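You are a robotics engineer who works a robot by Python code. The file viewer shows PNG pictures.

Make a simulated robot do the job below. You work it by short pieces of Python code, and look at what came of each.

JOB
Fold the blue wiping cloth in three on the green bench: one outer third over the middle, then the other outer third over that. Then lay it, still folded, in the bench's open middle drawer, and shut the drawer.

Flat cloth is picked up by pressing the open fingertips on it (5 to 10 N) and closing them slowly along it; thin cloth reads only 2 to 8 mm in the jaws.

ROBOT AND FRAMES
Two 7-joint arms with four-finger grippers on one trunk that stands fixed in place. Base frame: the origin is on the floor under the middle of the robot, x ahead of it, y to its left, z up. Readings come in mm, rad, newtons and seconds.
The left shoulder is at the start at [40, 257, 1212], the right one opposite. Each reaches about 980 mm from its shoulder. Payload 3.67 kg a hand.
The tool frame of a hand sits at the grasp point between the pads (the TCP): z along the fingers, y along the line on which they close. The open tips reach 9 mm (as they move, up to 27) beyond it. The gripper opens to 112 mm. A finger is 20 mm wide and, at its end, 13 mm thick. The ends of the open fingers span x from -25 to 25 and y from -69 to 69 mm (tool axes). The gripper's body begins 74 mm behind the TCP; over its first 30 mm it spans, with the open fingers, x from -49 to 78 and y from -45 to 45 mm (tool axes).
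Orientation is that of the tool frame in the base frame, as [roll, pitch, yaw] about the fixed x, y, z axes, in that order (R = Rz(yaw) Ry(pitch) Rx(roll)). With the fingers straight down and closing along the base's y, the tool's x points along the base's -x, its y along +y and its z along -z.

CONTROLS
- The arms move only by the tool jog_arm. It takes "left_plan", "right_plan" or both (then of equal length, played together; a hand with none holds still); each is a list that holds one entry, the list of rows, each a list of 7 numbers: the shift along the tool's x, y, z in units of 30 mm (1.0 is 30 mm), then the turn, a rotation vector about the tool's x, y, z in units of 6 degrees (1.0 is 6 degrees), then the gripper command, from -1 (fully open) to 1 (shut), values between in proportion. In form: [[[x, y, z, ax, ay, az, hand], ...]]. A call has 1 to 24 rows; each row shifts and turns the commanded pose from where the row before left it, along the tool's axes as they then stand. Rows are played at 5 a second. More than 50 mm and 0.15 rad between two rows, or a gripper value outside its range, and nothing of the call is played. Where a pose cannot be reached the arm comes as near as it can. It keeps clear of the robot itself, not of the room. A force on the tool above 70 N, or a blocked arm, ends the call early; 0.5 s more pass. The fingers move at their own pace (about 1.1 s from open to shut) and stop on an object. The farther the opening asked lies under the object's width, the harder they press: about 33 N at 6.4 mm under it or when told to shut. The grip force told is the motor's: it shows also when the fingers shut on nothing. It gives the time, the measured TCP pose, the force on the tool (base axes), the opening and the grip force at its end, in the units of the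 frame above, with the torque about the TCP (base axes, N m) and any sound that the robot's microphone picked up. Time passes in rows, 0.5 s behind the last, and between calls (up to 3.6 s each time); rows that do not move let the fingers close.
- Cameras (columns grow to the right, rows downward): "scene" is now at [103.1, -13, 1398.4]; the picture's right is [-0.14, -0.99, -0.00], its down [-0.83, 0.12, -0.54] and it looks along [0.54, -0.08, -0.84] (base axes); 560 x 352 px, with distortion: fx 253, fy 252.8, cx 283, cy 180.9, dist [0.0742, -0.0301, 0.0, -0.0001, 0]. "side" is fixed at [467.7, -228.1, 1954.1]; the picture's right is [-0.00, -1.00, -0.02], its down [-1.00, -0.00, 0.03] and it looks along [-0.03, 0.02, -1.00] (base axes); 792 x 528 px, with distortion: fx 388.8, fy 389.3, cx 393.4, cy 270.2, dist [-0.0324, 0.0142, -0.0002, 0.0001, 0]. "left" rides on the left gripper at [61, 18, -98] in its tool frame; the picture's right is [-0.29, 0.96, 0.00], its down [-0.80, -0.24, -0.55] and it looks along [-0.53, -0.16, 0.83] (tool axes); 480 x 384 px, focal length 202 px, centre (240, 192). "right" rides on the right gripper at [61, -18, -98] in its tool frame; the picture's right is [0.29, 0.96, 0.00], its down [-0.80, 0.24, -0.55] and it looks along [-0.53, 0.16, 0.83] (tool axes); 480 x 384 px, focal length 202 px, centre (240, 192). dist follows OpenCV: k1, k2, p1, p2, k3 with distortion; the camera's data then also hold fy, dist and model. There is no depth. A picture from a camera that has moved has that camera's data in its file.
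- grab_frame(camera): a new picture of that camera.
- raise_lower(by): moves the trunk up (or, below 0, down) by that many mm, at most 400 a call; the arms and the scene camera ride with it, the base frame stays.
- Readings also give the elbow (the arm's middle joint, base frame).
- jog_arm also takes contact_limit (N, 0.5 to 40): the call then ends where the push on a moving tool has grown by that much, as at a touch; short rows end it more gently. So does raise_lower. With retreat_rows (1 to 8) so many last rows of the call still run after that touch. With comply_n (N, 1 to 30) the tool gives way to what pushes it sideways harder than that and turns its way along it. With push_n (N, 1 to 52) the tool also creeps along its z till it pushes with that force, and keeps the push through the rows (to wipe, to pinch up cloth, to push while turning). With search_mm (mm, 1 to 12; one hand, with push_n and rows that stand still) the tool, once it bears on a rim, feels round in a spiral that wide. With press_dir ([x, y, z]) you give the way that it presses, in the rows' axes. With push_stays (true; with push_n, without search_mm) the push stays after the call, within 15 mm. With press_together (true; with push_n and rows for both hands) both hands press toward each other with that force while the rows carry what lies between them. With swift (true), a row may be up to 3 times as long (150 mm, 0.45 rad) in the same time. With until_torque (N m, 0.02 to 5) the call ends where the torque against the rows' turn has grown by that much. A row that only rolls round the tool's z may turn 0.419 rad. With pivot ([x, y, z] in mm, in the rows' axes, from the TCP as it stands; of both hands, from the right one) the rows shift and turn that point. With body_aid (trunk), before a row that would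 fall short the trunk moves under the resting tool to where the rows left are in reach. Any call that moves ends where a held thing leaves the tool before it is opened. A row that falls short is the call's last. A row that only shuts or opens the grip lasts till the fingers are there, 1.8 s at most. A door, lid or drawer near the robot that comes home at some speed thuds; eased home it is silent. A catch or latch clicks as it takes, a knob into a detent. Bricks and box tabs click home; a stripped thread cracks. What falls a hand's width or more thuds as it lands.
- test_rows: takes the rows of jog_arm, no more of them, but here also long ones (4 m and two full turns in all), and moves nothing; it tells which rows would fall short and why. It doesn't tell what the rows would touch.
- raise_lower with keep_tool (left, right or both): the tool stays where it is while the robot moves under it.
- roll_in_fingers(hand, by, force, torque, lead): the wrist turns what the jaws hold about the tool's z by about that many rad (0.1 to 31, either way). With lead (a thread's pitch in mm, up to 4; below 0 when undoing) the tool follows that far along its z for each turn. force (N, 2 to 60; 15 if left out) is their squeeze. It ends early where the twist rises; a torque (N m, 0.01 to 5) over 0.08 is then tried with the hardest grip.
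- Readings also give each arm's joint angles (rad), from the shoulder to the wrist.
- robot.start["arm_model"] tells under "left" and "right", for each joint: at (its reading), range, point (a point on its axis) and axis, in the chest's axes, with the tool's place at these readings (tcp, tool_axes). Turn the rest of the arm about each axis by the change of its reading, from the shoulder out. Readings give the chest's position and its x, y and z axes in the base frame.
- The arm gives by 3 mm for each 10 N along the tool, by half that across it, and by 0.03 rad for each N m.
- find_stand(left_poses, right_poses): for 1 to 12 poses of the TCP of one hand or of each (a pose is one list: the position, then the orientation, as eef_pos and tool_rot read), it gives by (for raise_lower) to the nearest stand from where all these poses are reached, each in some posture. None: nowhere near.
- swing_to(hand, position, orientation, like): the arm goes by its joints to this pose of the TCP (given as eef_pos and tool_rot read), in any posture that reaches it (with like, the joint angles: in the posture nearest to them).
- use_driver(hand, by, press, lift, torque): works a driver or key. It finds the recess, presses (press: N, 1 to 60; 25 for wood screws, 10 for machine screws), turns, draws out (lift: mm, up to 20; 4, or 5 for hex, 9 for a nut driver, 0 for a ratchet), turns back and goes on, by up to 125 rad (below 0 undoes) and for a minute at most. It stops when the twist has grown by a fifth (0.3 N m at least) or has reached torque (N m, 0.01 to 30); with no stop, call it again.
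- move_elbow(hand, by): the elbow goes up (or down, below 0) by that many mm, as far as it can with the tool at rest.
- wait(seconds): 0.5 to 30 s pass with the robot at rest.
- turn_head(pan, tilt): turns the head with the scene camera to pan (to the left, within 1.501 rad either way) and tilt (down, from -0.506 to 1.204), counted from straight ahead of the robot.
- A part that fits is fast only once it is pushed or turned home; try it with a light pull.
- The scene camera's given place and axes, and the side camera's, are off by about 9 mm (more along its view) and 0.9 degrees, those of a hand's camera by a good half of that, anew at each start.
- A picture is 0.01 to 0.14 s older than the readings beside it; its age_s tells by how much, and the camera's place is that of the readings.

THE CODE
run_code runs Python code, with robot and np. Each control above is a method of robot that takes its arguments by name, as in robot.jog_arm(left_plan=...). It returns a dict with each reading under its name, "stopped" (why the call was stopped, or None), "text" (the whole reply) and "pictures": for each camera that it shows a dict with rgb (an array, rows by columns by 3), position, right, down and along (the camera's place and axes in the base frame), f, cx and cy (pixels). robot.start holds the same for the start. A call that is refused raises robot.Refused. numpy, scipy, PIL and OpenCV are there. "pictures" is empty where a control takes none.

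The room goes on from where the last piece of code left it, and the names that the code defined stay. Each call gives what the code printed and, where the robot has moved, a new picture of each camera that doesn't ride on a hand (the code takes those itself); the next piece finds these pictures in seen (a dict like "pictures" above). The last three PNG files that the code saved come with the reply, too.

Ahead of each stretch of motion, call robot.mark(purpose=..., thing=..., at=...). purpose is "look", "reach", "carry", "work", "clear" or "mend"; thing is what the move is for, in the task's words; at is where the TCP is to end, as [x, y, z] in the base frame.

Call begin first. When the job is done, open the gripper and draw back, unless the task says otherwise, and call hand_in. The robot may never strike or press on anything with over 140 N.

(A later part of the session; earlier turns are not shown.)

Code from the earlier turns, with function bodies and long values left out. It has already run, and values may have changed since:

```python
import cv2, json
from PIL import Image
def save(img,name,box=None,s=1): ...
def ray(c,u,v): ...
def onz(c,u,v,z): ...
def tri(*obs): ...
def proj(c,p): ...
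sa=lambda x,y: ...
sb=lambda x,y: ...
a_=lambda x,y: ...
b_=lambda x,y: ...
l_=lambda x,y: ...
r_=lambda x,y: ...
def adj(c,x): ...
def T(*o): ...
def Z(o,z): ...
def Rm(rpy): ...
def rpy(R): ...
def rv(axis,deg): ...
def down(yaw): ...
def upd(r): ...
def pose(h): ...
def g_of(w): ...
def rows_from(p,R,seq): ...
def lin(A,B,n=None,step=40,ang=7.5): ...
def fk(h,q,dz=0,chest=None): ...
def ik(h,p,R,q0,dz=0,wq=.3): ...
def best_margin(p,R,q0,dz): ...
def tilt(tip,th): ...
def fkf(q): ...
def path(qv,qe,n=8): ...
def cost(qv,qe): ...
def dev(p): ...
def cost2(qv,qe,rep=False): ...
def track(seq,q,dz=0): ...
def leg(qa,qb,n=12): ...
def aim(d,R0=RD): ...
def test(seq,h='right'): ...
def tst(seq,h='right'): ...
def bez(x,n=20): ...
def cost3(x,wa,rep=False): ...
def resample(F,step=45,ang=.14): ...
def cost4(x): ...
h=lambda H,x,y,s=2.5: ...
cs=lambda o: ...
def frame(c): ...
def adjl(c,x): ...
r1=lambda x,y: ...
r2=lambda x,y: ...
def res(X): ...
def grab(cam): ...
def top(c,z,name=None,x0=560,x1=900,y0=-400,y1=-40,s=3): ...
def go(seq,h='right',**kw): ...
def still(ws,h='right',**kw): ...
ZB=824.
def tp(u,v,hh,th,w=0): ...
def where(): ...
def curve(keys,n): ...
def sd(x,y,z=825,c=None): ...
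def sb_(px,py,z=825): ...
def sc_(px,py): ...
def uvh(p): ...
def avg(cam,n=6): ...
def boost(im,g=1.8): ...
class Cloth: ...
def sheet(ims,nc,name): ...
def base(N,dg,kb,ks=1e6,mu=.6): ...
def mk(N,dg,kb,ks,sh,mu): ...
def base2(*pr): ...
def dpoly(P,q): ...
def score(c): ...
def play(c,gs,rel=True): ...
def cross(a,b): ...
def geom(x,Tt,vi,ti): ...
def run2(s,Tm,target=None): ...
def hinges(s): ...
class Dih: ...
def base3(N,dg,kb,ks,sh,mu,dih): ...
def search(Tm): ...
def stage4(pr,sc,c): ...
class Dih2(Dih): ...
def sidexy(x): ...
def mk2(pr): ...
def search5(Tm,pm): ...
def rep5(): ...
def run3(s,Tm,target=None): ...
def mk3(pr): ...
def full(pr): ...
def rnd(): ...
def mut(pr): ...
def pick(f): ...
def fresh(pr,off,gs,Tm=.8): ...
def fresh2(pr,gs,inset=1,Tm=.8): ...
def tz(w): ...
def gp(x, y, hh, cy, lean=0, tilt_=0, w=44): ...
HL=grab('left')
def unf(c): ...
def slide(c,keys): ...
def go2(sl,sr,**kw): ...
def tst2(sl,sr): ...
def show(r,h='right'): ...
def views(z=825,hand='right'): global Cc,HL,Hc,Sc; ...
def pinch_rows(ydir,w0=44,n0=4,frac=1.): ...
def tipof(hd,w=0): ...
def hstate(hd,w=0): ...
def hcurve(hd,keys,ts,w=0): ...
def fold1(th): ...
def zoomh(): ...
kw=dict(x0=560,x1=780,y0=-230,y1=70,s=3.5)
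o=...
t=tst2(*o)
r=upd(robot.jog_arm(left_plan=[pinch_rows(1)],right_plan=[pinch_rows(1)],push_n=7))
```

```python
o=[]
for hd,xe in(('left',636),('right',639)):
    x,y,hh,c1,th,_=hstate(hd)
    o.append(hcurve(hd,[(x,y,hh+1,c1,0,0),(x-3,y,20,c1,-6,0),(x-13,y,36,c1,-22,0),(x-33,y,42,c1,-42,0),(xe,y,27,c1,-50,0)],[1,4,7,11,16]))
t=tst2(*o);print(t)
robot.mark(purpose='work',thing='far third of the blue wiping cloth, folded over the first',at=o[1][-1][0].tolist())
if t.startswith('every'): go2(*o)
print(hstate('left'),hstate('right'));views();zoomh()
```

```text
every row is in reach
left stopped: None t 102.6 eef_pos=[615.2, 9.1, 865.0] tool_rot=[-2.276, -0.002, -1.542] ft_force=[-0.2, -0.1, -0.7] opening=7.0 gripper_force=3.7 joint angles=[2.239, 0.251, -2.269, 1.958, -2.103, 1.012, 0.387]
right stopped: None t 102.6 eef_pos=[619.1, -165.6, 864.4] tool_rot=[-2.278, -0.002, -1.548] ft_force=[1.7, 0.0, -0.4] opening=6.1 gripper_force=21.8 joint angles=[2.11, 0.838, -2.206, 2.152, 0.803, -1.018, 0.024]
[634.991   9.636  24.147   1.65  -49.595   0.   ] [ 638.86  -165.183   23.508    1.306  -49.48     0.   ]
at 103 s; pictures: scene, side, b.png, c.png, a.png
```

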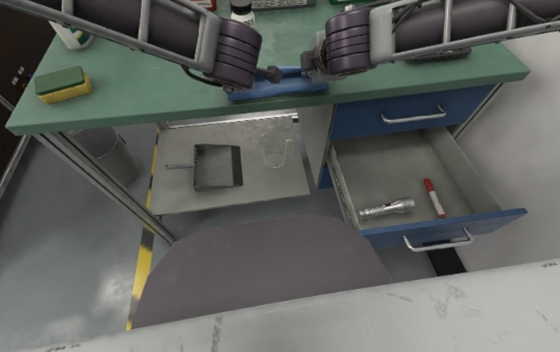

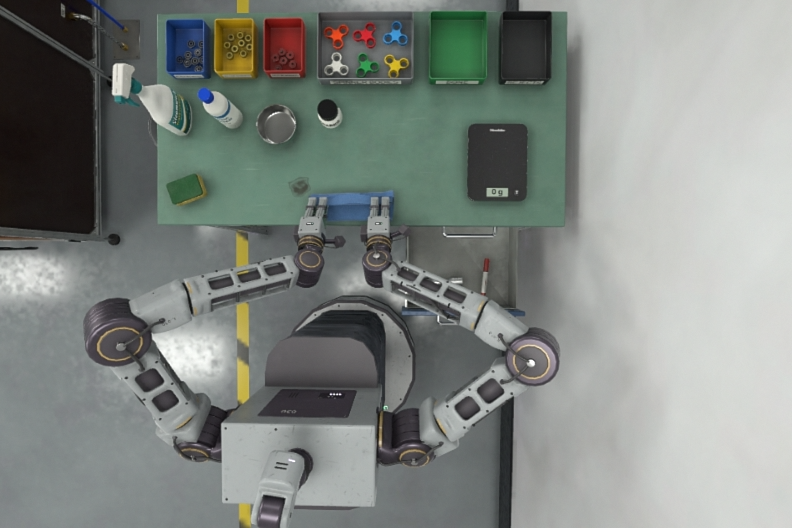

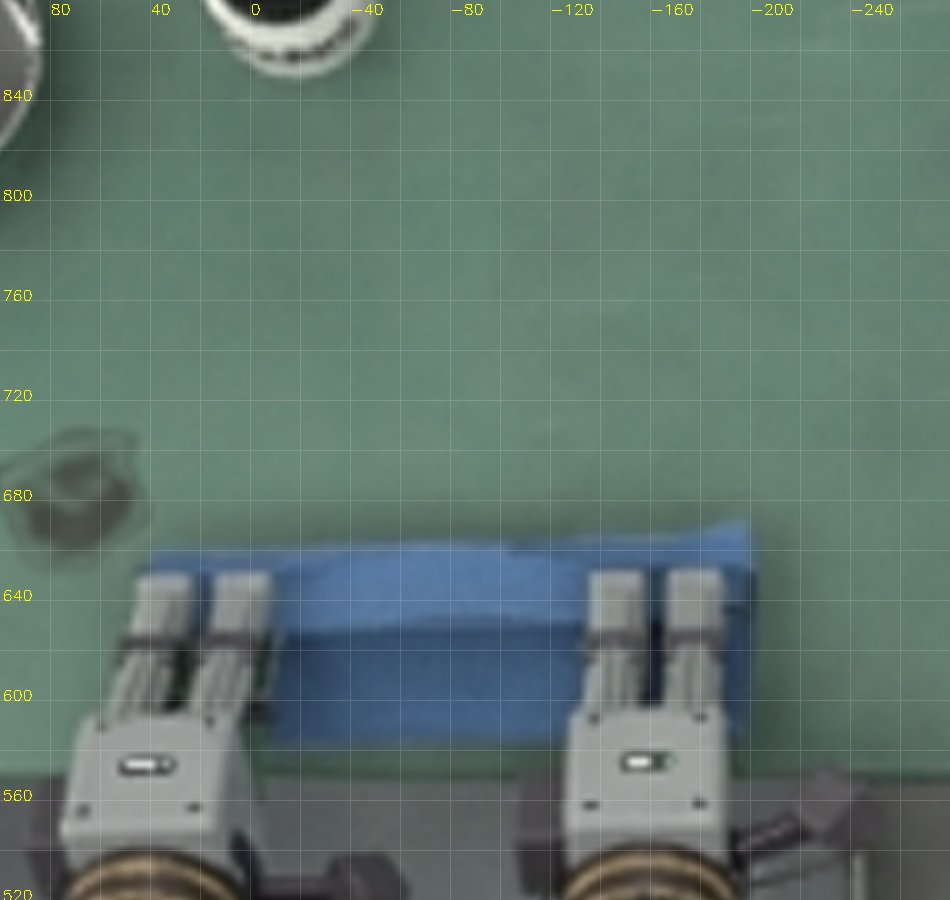

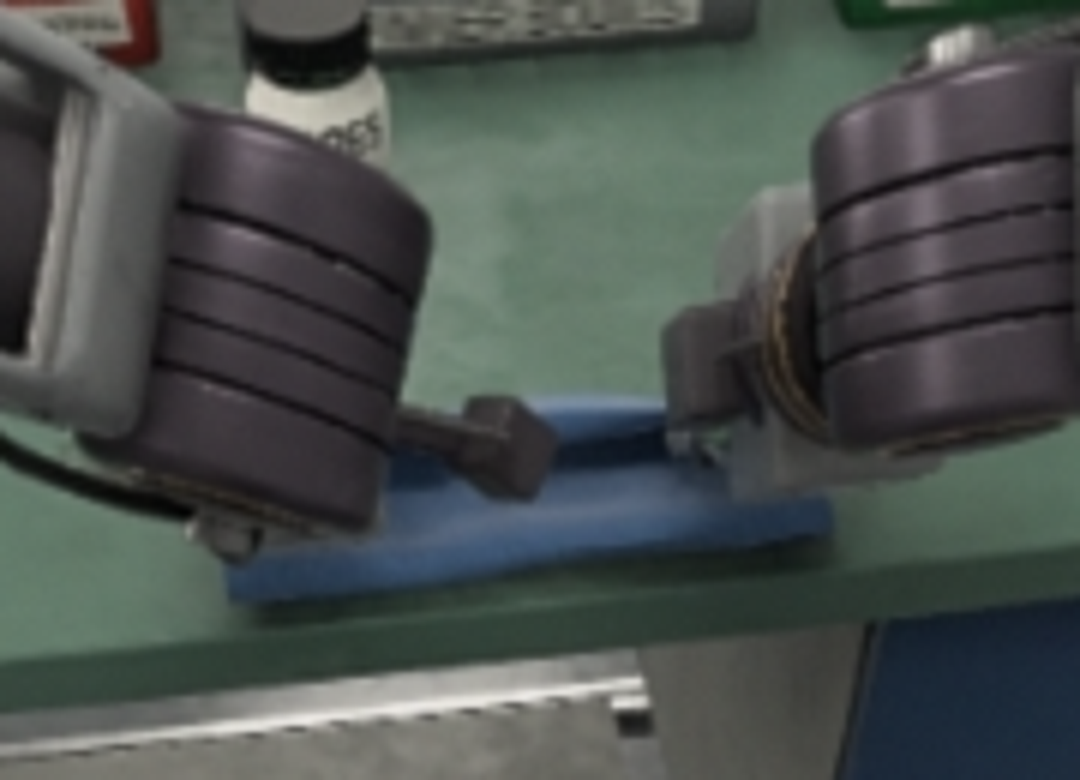

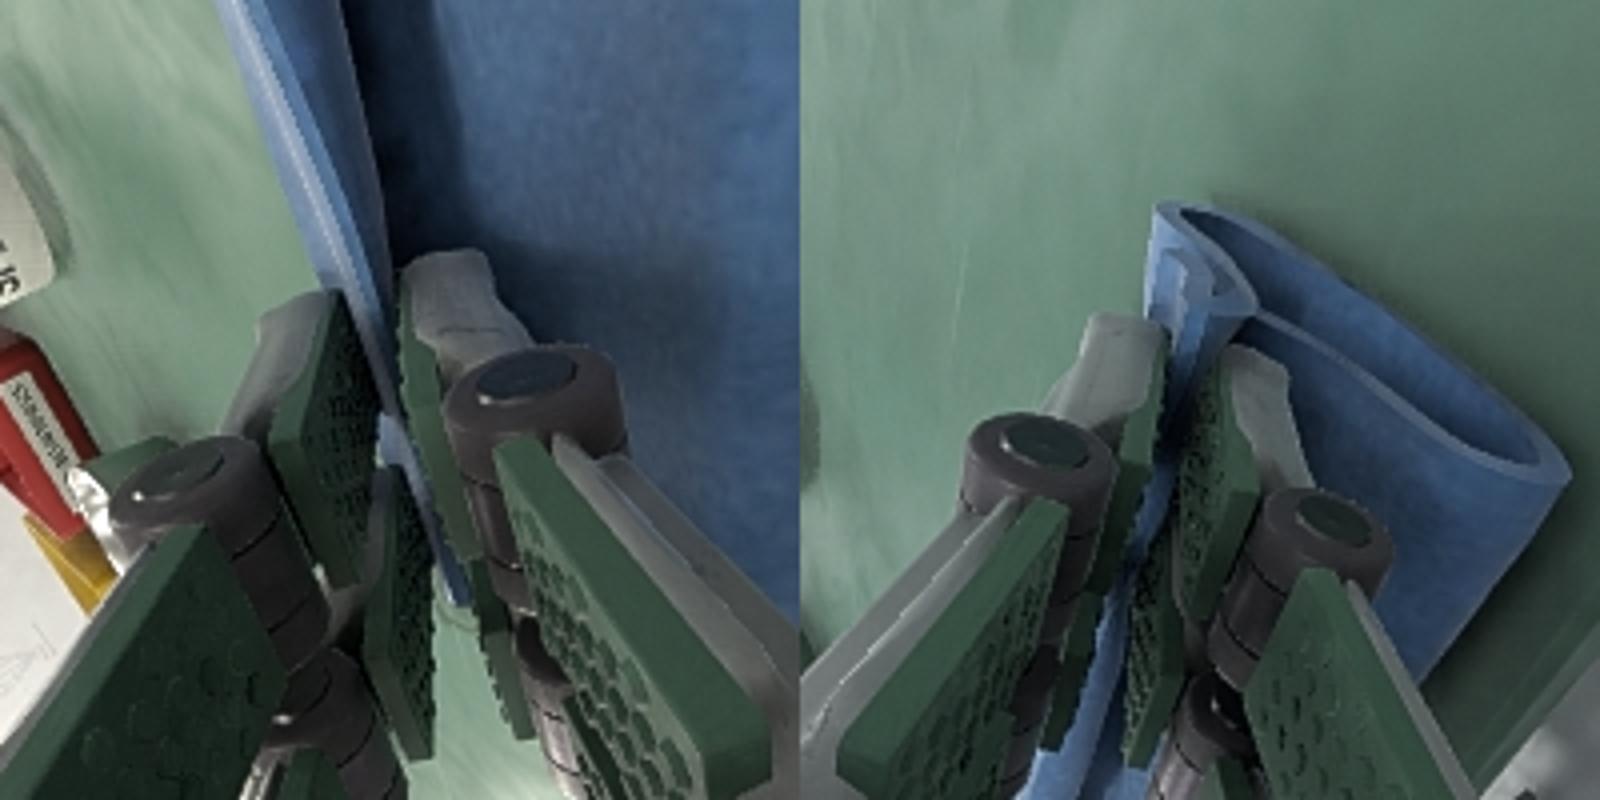

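```python
o=[]
for hd,dx in(('left',0),('right',-3)):
    x,y,hh,c1,th,_=hstate(hd,7);x+=dx
    o.append(hcurve(hd,[(x,y,hh-1,c1,th-5,0),(x,y,hh+2,c1,th-6,18),(x-1,y,hh+8,c1,th-6,32),(x-20,y,hh+24,c1,th-3,44),(x-36,y,hh+44,c1,th+8,44)],[1,2,4,7,9],0))
t=tst2(*o);print(t)
robot.mark(purpose='clear',thing='far third of the blue wiping cloth',at=o[1][-1][0].tolist())
go2(*o);print(hstate('left',44),hstate('right',44));views()
```

```text
every row is in reach
left stopped: None t 105.0 eef_pos=[583.0, 7.9, 910.2] tool_rot=[-2.411, 0.003, -1.548] ft_force=[0.4, -0.6, -0.8] opening=44.5 gripper_force=0.0 joint angles=[2.332, 0.319, -2.183, 1.986, -1.813, 1.03, 0.175]
right stopped: None t 105.0 eef_pos=[582.7, -165.1, 908.8] tool_rot=[-2.408, 0.005, -1.549] ft_force=[-0.4, -0.1, 0.3] opening=44.4 gripper_force=0.1 joint angles=[2.166, 0.908, -2.075, 2.196, 1.11, -1.124, -0.175]
[599.811   8.34   67.432   1.306 -41.86   44.   ] [ 599.566 -164.639   66.082    1.249  -42.032   44.   ]
at 105 s; pictures: scene, side, a.png, b.png, c.png
```

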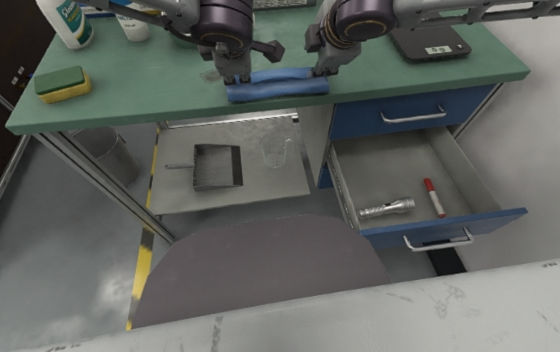

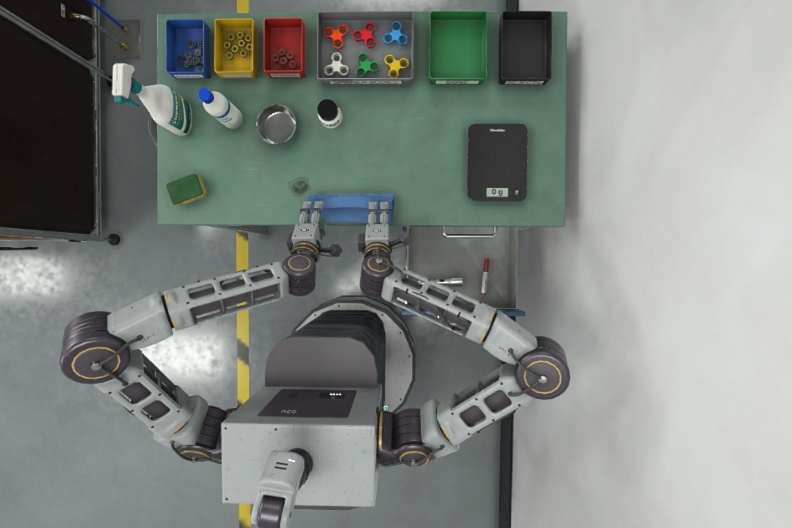

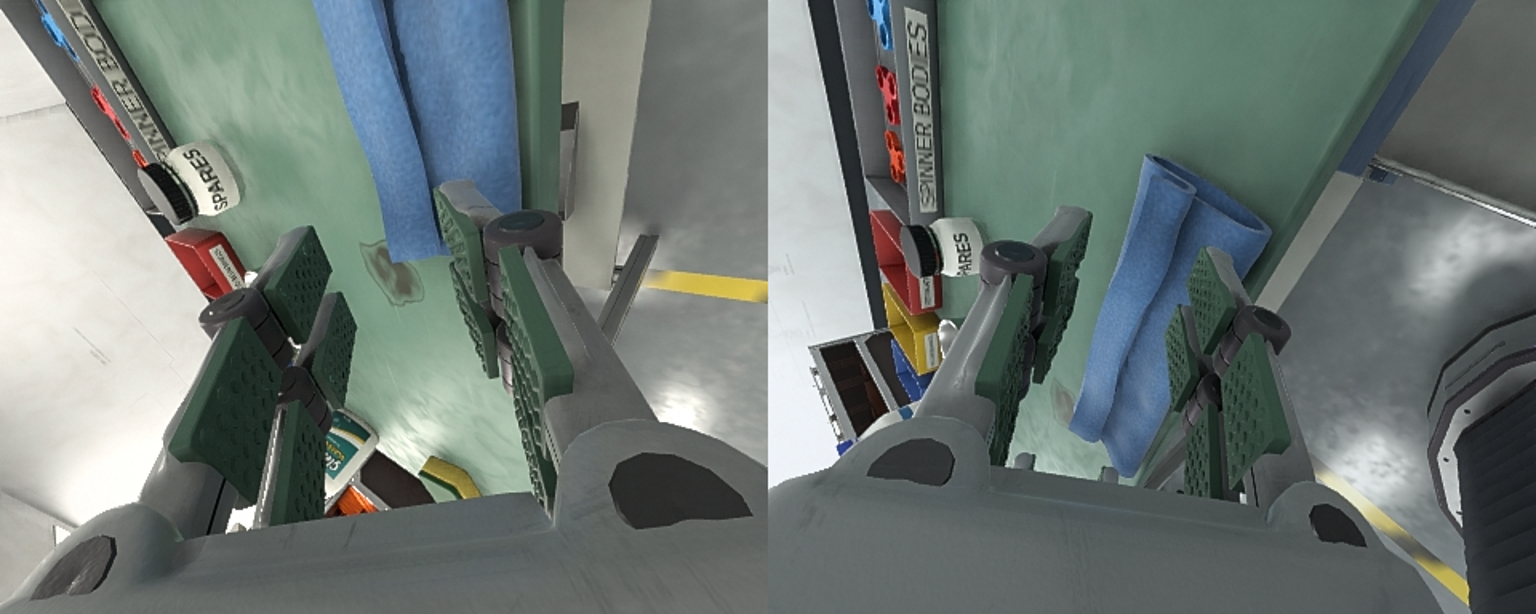

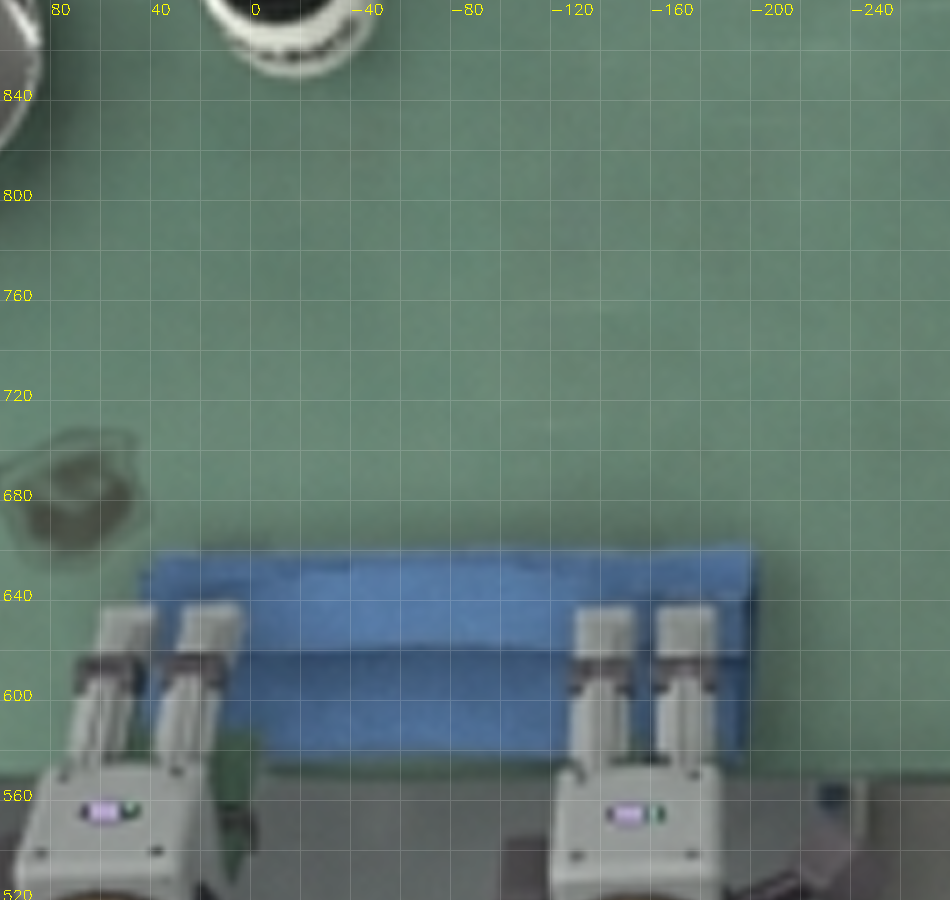

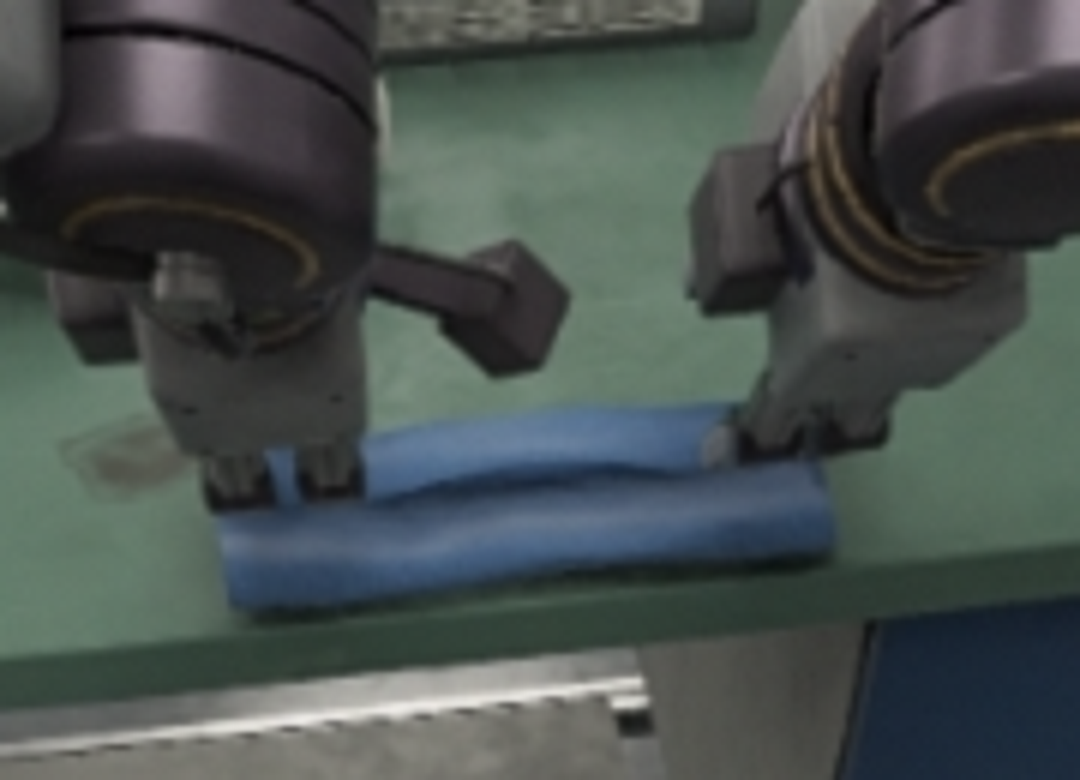

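```python
Ha=avg('right',5);save(boost(Ha['rgb'],1.8),'a.png',(205,80,325,180),10)
La=avg('left',5);save(boost(La['rgb'],1.8),'b.png',(180,0,340,180),6)
Sa=avg('side',8);Sa['rgb']=boost(Sa['rgb'],2.2);top(Sa,842,'c.png',x0=550,x1=700,y0=-230,y1=70,s=4);
```

```text
at 105 s; pictures: a.png, b.png, c.png
```

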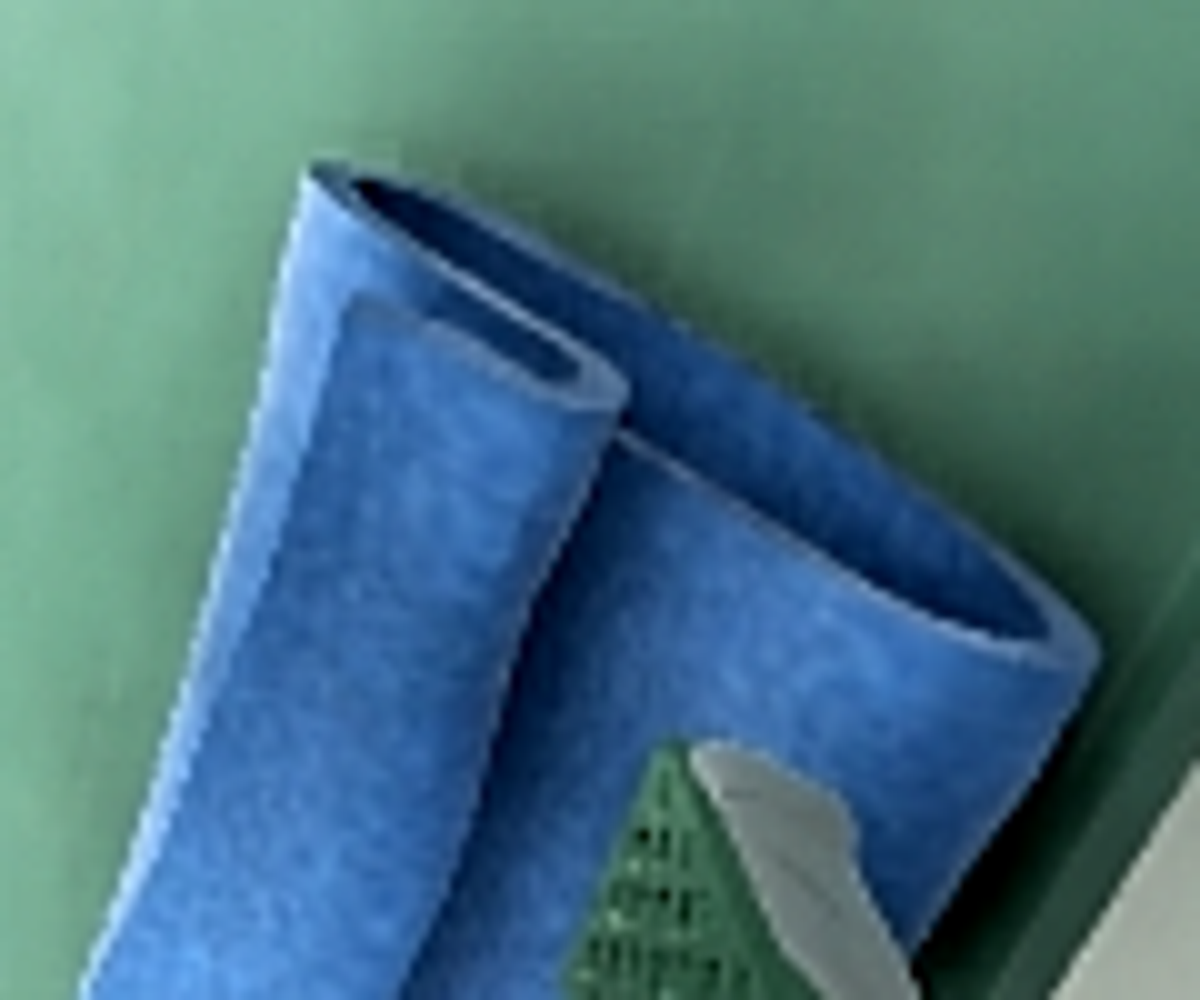

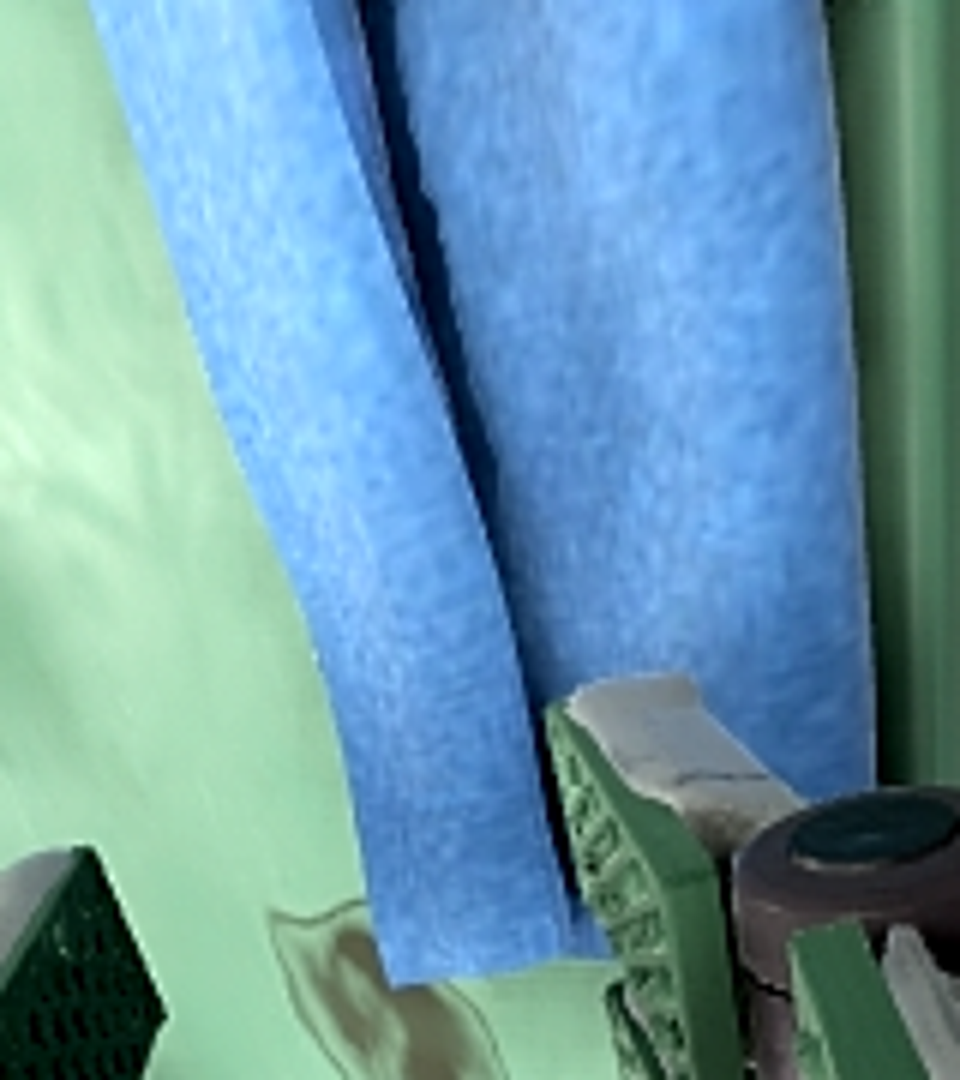

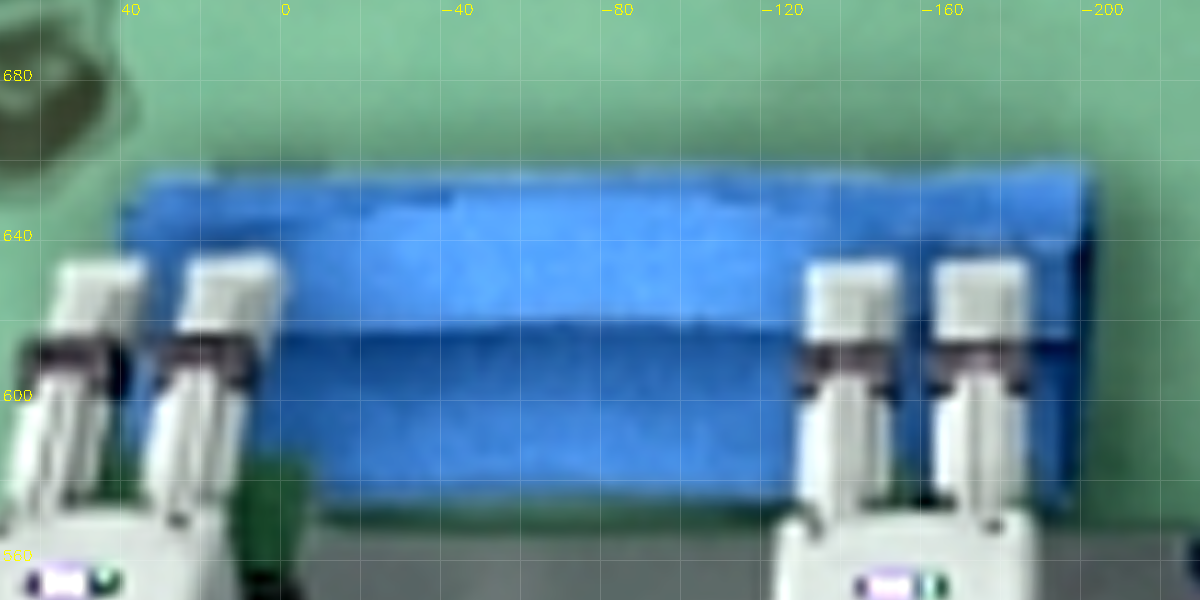

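```python
def ony(c,u,v,y):
    o,r=ray(c,u,v);return o+r*(y-o[1])/r[1]
ra=lambda x,y:(Ha,205+x/10-.5,80+y/10-.5)
for nm,px,y in(('apex2',(310,170),-199),('flap2 mid',(470,280),-197),('crest',(628,390),-195),('hemtop',(520,395),-195),('hem edge',(350,305),-195),('base',(700,330),-200),('flap1',(630,432),-194),('flap1 top',(960,640),-193),('apex1',(1100,655),-193)):
    print(nm,(ony(*ra(*px),y)-[0,0,ZB]).round(1))
def xsec(c,y,name=None,x0=560,x1=690,h0=-15,h1=55,s=8):
    xs=x0+(np.arange((x1-x0)*s)+.5)/s;hs=h1-(np.arange((h1-h0)*s)+.5)/s;X,Hh=np.meshgrid(xs,hs)
    q=(np.stack([X,np.full_like(X,y),Hh+ZB],-1)-c['position'])@frame(c)
    im=cv2.remap(boost(c['rgb']),(q[...,0]/q[...,2]*c['f']+c['cx']).astype('f4'),(q[...,1]/q[...,2]*c['f']+c['cy']).astype('f4'),cv2.INTER_CUBIC);o=im.copy()
    for x in range(x0,x1,10): cv2.line(o,((x-x0)*s,0),((x-x0)*s,9999),(255,255,255),1);cv2.putText(im,str(x),((x-x0)*s,12),0,.4,(255,255,0),1)
    for z in range(-10,h1,10): cv2.line(o,(0,(h1-z)*s),(9999,(h1-z)*s),(255,255,255),1);cv2.putText(im,str(z),(0,(h1-z)*s),0,.4,(255,255,0),1)
    im=cv2.addWeighted(im,.8,o,.2,0)
    if name: Image.fromarray(im).save(name)
    return im
xsec(Ha,-197,'a.png')
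la=lambda x,y:(La,180+x/6-.5,y/6-.5)
for px in((90,0),(200,350),(300,600),(350,800),(390,985)):
    print('far silhouette',[(onz(*la(*px),ZB+z)).round(0)[:2] for z in(15,20,25,30)])
for px in((310,0),(430,350),(520,650),(565,950)):
    print('crest',[(onz(*la(*px),ZB+z)).round(0)[:2] for z in(15,20,25,30)])
save(boost(Ha['rgb'],1.8),'b.png',(160,130,300,310),6)
```

```text
apex2 [ 662.6 -199.     6.7]
flap2 mid [ 641.3 -197.     6.2]
crest [ 622.1 -195.     5.5]
hemtop [ 620.4 -195.    24.1]
hem edge [ 638.4 -195.    25.6]
base [ 623.8 -200.    -5.5]
flap1 [ 615.7 -194.    13.6]
flap1 top [ 580.9 -193.    15.9]
apex1 [ 575.6 -193.    -0.8]
far silhouette [array([656., -83.]), array([650., -81.]), array([645., -80.]), array([639., -79.])]
far silhouette [array([655., -48.]), array([649., -48.]), array([644., -48.]), array([638., -48.])]
far silhouette [array([649., -16.]), array([644., -17.]), array([639., -18.]), array([633., -20.])]
far silhouette [array([651.,  14.]), array([645.,  12.]), array([640.,   9.]), array([634.,   7.])]
far silhouette [array([654.,  48.]), array([648.,  44.]), array([643.,  41.]), array([637.,  37.])]
crest [array([624., -73.]), array([619., -72.]), array([615., -71.]), array([611., -70.])]
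crest [array([617., -41.]), array([613., -41.]), array([609., -41.]), array([605., -41.])]
crest [array([613.,  -7.]), array([609.,  -8.]), array([605., -10.]), array([601., -12.])]
crest [array([615.,  36.]), array([611.,  33.]), array([607.,  30.]), array([603.,  27.])]
at 105 s; pictures: a.png, b.png
```

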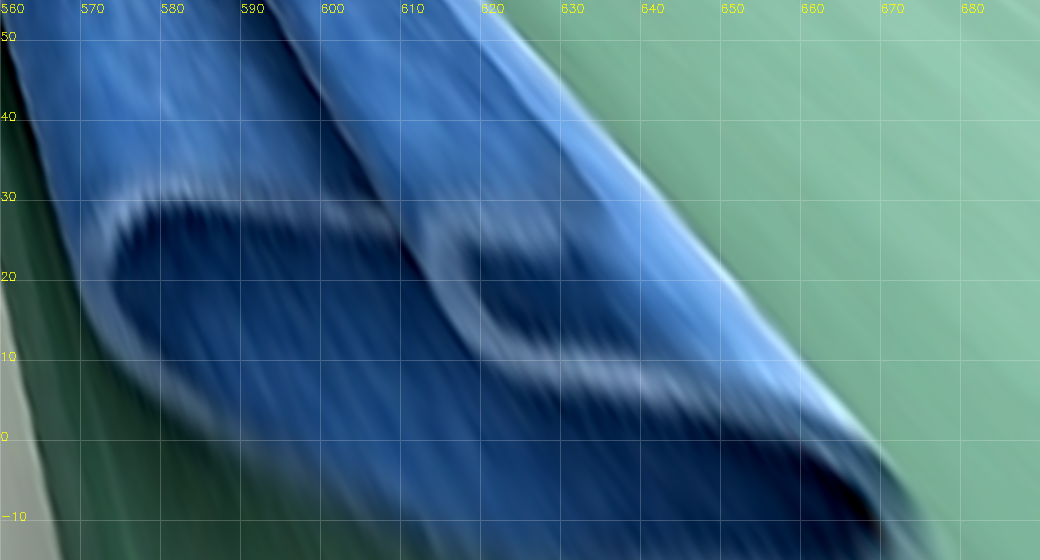

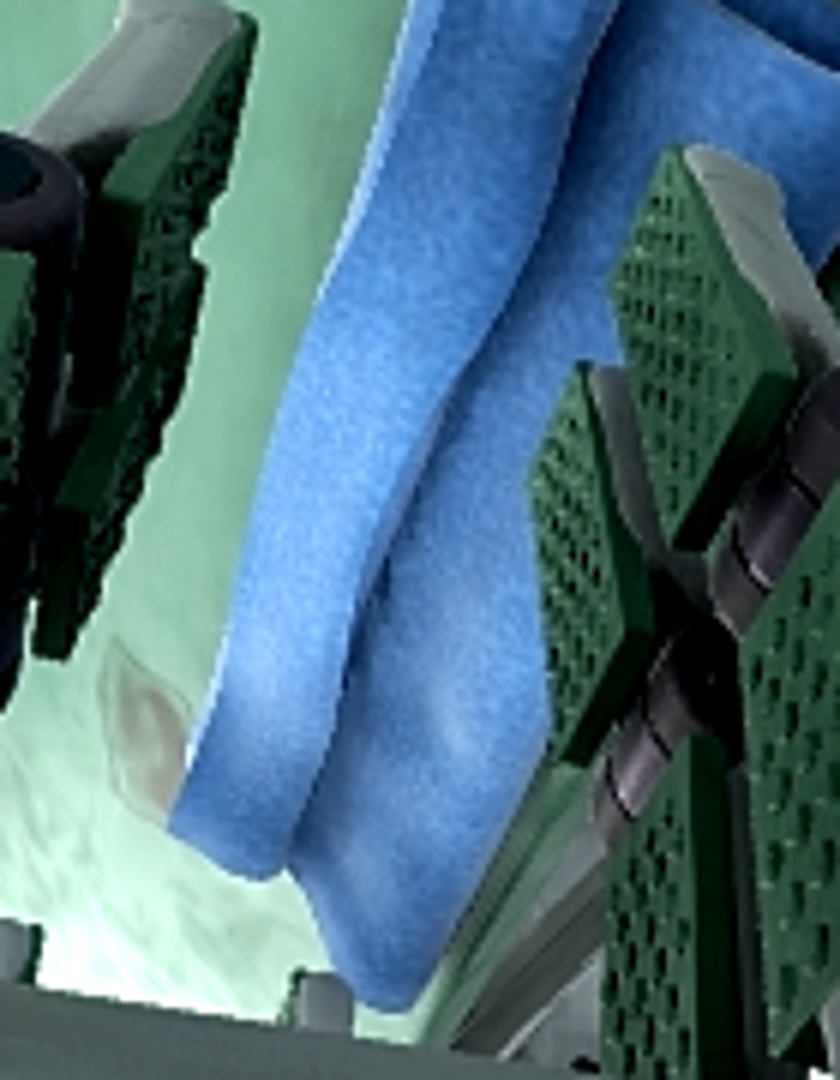

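```python
def farkey(xf,y,hf,th,w=56,c1=1.3):
    a=np.radians(th);return (xf-w/2*np.cos(a),y,hf+w/2*np.sin(a),c1,th,w)
o=[hcurve(hd,[(612,y,62,1.3,-12,52),farkey(655,y,34,15)],[5,10],44) for hd,y in(('left',12),('right',-166))]
t=tst2(*o);print(t)
robot.mark(purpose='mend',thing='doubled hem of the blue wiping cloth, turned over flat',at=gp(*farkey(605,-166,36,15)[:4],0,15,56)[0].tolist())
go2(*o);print(hstate('left',56),hstate('right',56))
Hb,Lb=avg('right',4),avg('left',4)
save(boost(Hb['rgb'],1.8),'a.png',(190,80,350,200),7);save(boost(Lb['rgb'],1.8),'b.png',(140,0,340,240),4.5)
```

```text
every row is in reach
left stopped: None t 107.5 eef_pos=[634.4, 14.3, 888.9] tool_rot=[2.873, -0.001, -1.549] ft_force=[0.0, 0.1, 0.0] opening=54.3 gripper_force=0.0 joint angles=[1.897, 0.127, -1.974, 0.983, -0.916, 1.651, -0.785]
right stopped: None t 107.5 eef_pos=[634.2, -164.2, 888.9] tool_rot=[2.876, 0.0, -1.546] ft_force=[0.4, -0.1, -0.1] opening=53.9 gripper_force=0.1 joint angles=[1.908, 0.463, -1.944, 1.203, 2.086, -1.691, -0.923]
[628.168  14.141  42.25    1.249  15.389  56.   ] [ 628.036 -164.353   42.231    1.421   15.217   56.   ]
at 107 s; pictures: scene, side, a.png, b.png
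```

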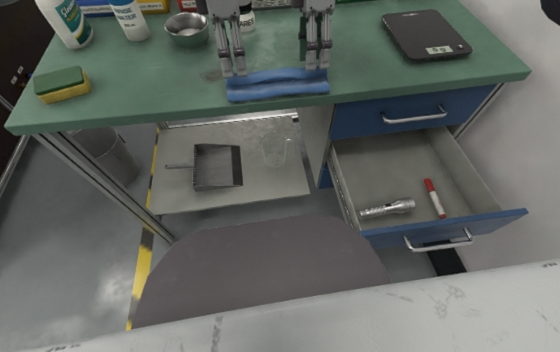

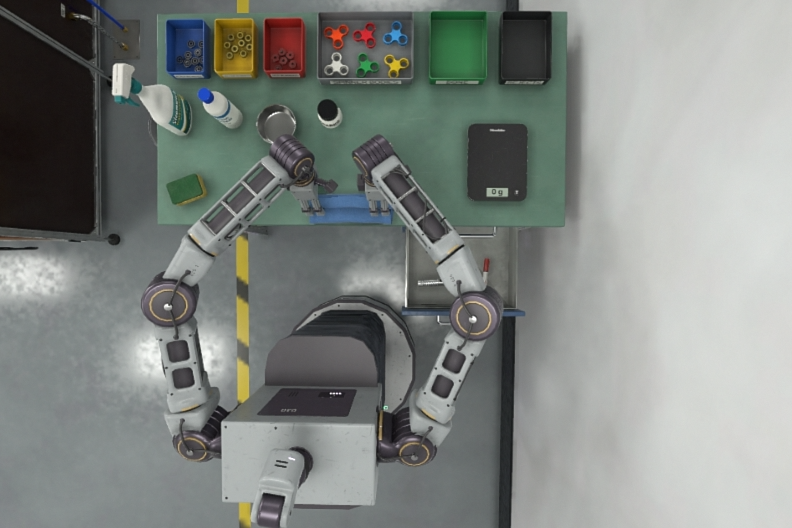

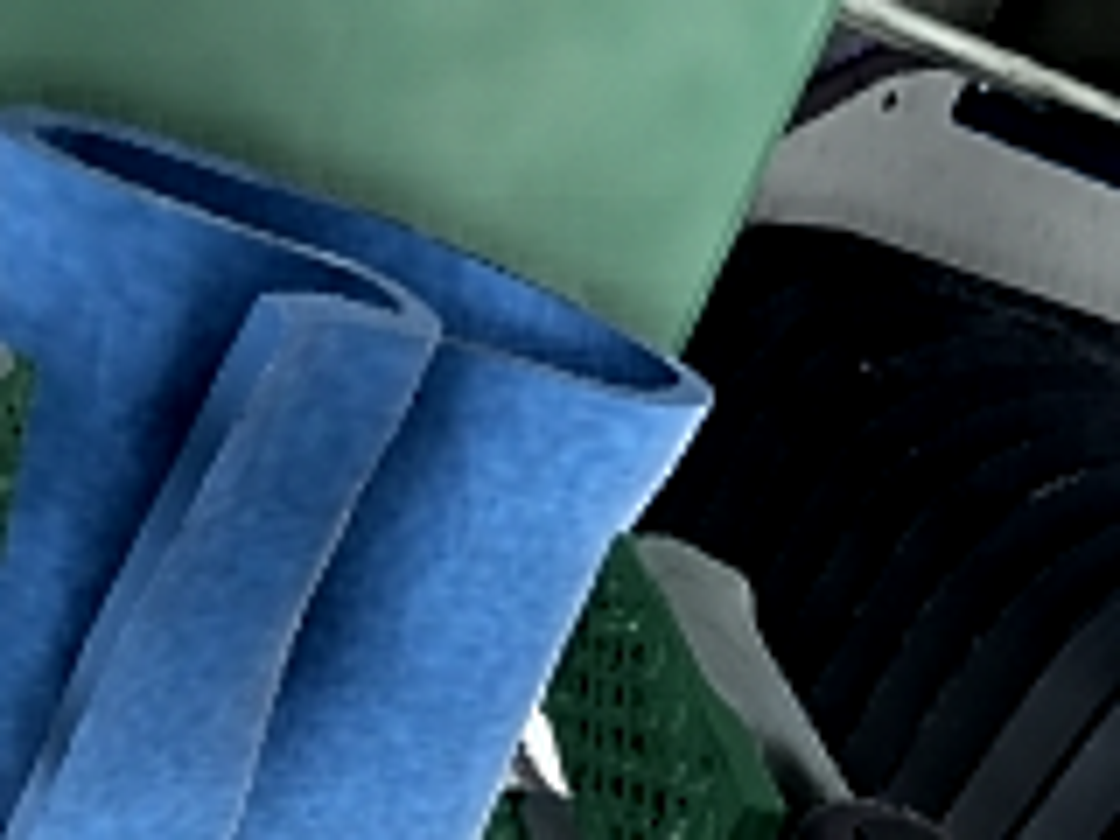

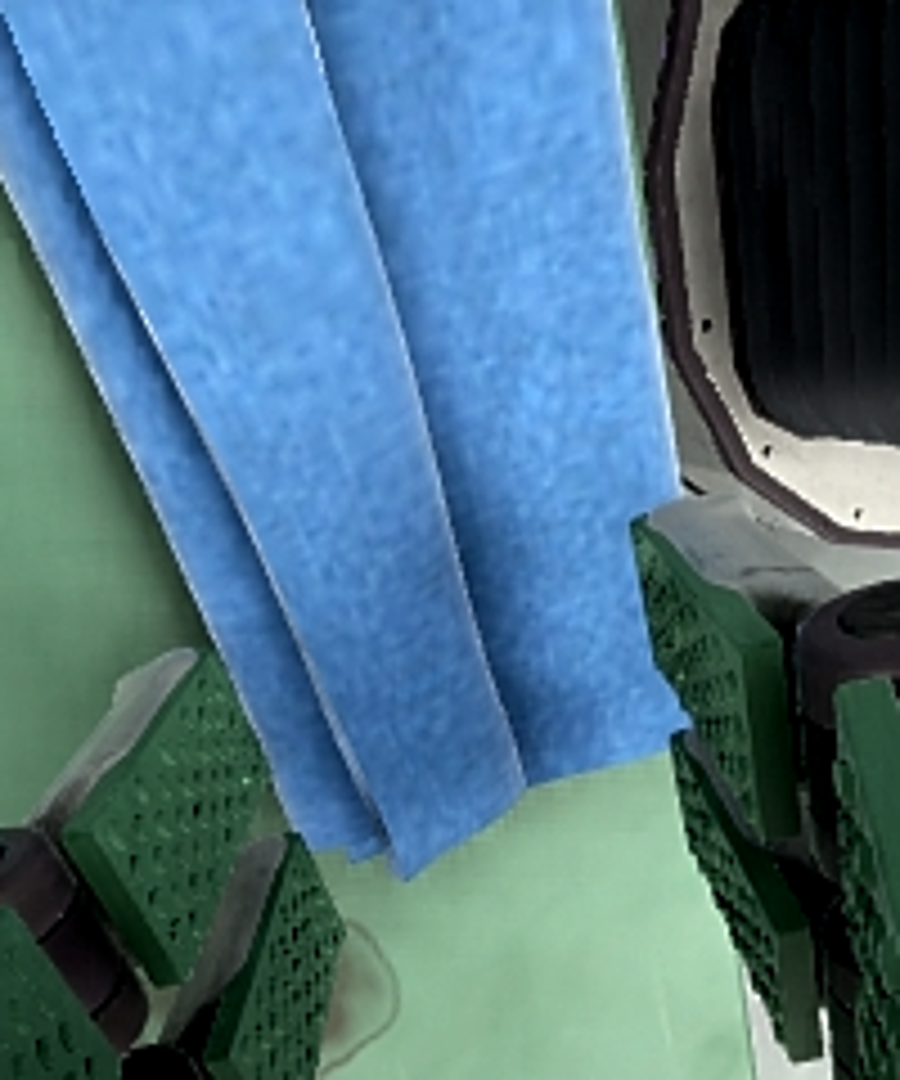

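```python
rb=lambda x,y:(Hb,190+x/7-.5,80+y/7-.5);lb=lambda x,y:(Lb,140+x/4.5-.5,y/4.5-.5)
def tr(*o): p,e=tri(*o);return (p-[0,0,ZB]).round(1),e
print('R hem corner top',tr(ra(345,312),rb(288,325)))
print('R hem corner low',tr(ra(358,295),rb(260,296)))
print('R crest',tr(ra(626,392),rb(440,330)))
print('R apex2 inner',tr(ra(352,182),rb(32,132)))
print('R apex1 inner',tr(ra(1048,632),rb(680,380)))
print('L hem corner',tr(la(390,985),lb(405,880)))
print('L crest',tr(la(568,955),lb(526,785)))
def curvetri(A,Bs):
    out=[]
    for a in A:
        best=None
        for b0,b1 in zip(Bs,Bs[1:]):
            for t in np.linspace(0,1,30):
                p,e=tri(a,(b0[0],b0[1]+(b1[1]-b0[1])*t,b0[2]+(b1[2]-b0[2])*t))
                if best is None or e[0]<best[1]: best=(p-[0,0,ZB],e[0])
        out.append(best[0].round(1))
    return out
print('L edge',curvetri([la(200,350),la(300,600),la(330,700),la(352,800)],[lb(0,15),lb(100,235),lb(225,480),lb(310,665),lb(385,835),lb(405,880)]))
print('R edge',curvetri([ra(320,380),ra(270,520),ra(215,660)],[rb(288,325),rb(240,390),rb(160,530),rb(80,690),rb(10,830)]))
```

```text
R hem corner top (array([ 634.1, -196. ,   31.4]), [0.1, 0.1])
R hem corner low (array([ 636.3, -196.8,   27.6]), [0.2, 0.2])
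R crest (array([ 614.4, -197. ,   19. ]), [0.9, 0.9])
R apex2 inner (array([ 656.4, -200.6,    7.6]), [0.6, 0.6])
R apex1 inner (array([ 577.6, -194.7,    7.9]), [0.0, 0.0])
L hem corner (array([639.8,  39.2,  27.9]), [0.5, 0.5])
L crest (array([613.5,  36.9,  16.3]), [0.5, 0.5])
L edge [array([646.6, -47.8,  22.4]), array([643.4, -17.3,  20.5]), array([642.4,  -3.9,  21.1]), array([641.5,  10.4,  23.2])]
R edge [array([ 635.9, -189.6,   29.7]), array([ 638.4, -176. ,   27.4]), array([ 640.9, -161.1,   26. ])]
at 107 s; pictures: none, as the robot has not moved
```

```python
o=[hcurve(hd,[farkey(652,y,18,15),farkey(648,y,h0,15),farkey(638,y,h0+.5,15),farkey(631,y,h0+8,14),farkey(622,y,h0+14,11),farkey(611,y,h0+15,7),farkey(597,y,h0+11,2)],[4,5,8,11,14,17,20],56) for hd,y,h0 in(('left',14,15),('right',-168,17))]
t=tst2(*o);print(t)
go2(*o);print(hstate('left',56),hstate('right',56));views()
```

```text
every row is in reach
left stopped: None t 112.1 eef_pos=[570.7, 13.9, 874.3] tool_rot=[3.108, 0.002, -1.543] ft_force=[0.3, 0.2, -0.5] opening=54.3 gripper_force=0.1 joint angles=[2.053, 0.318, -2.019, 1.527, -1.065, 1.349, -0.503]
right stopped: None t 112.1 eef_pos=[569.3, -169.2, 875.2] tool_rot=[3.103, 0.001, -1.548] ft_force=[0.0, -0.1, 0.3] opening=53.9 gripper_force=0.0 joint angles=[2.032, 0.703, -1.986, 1.707, 1.927, -1.449, -0.691]
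[569.91   13.925  26.821   1.593   1.925  56.   ] [ 568.393 -169.197   27.725    1.306    2.211   56.   ]
at 112 s; pictures: scene, side, a.png, b.png, c.png
```

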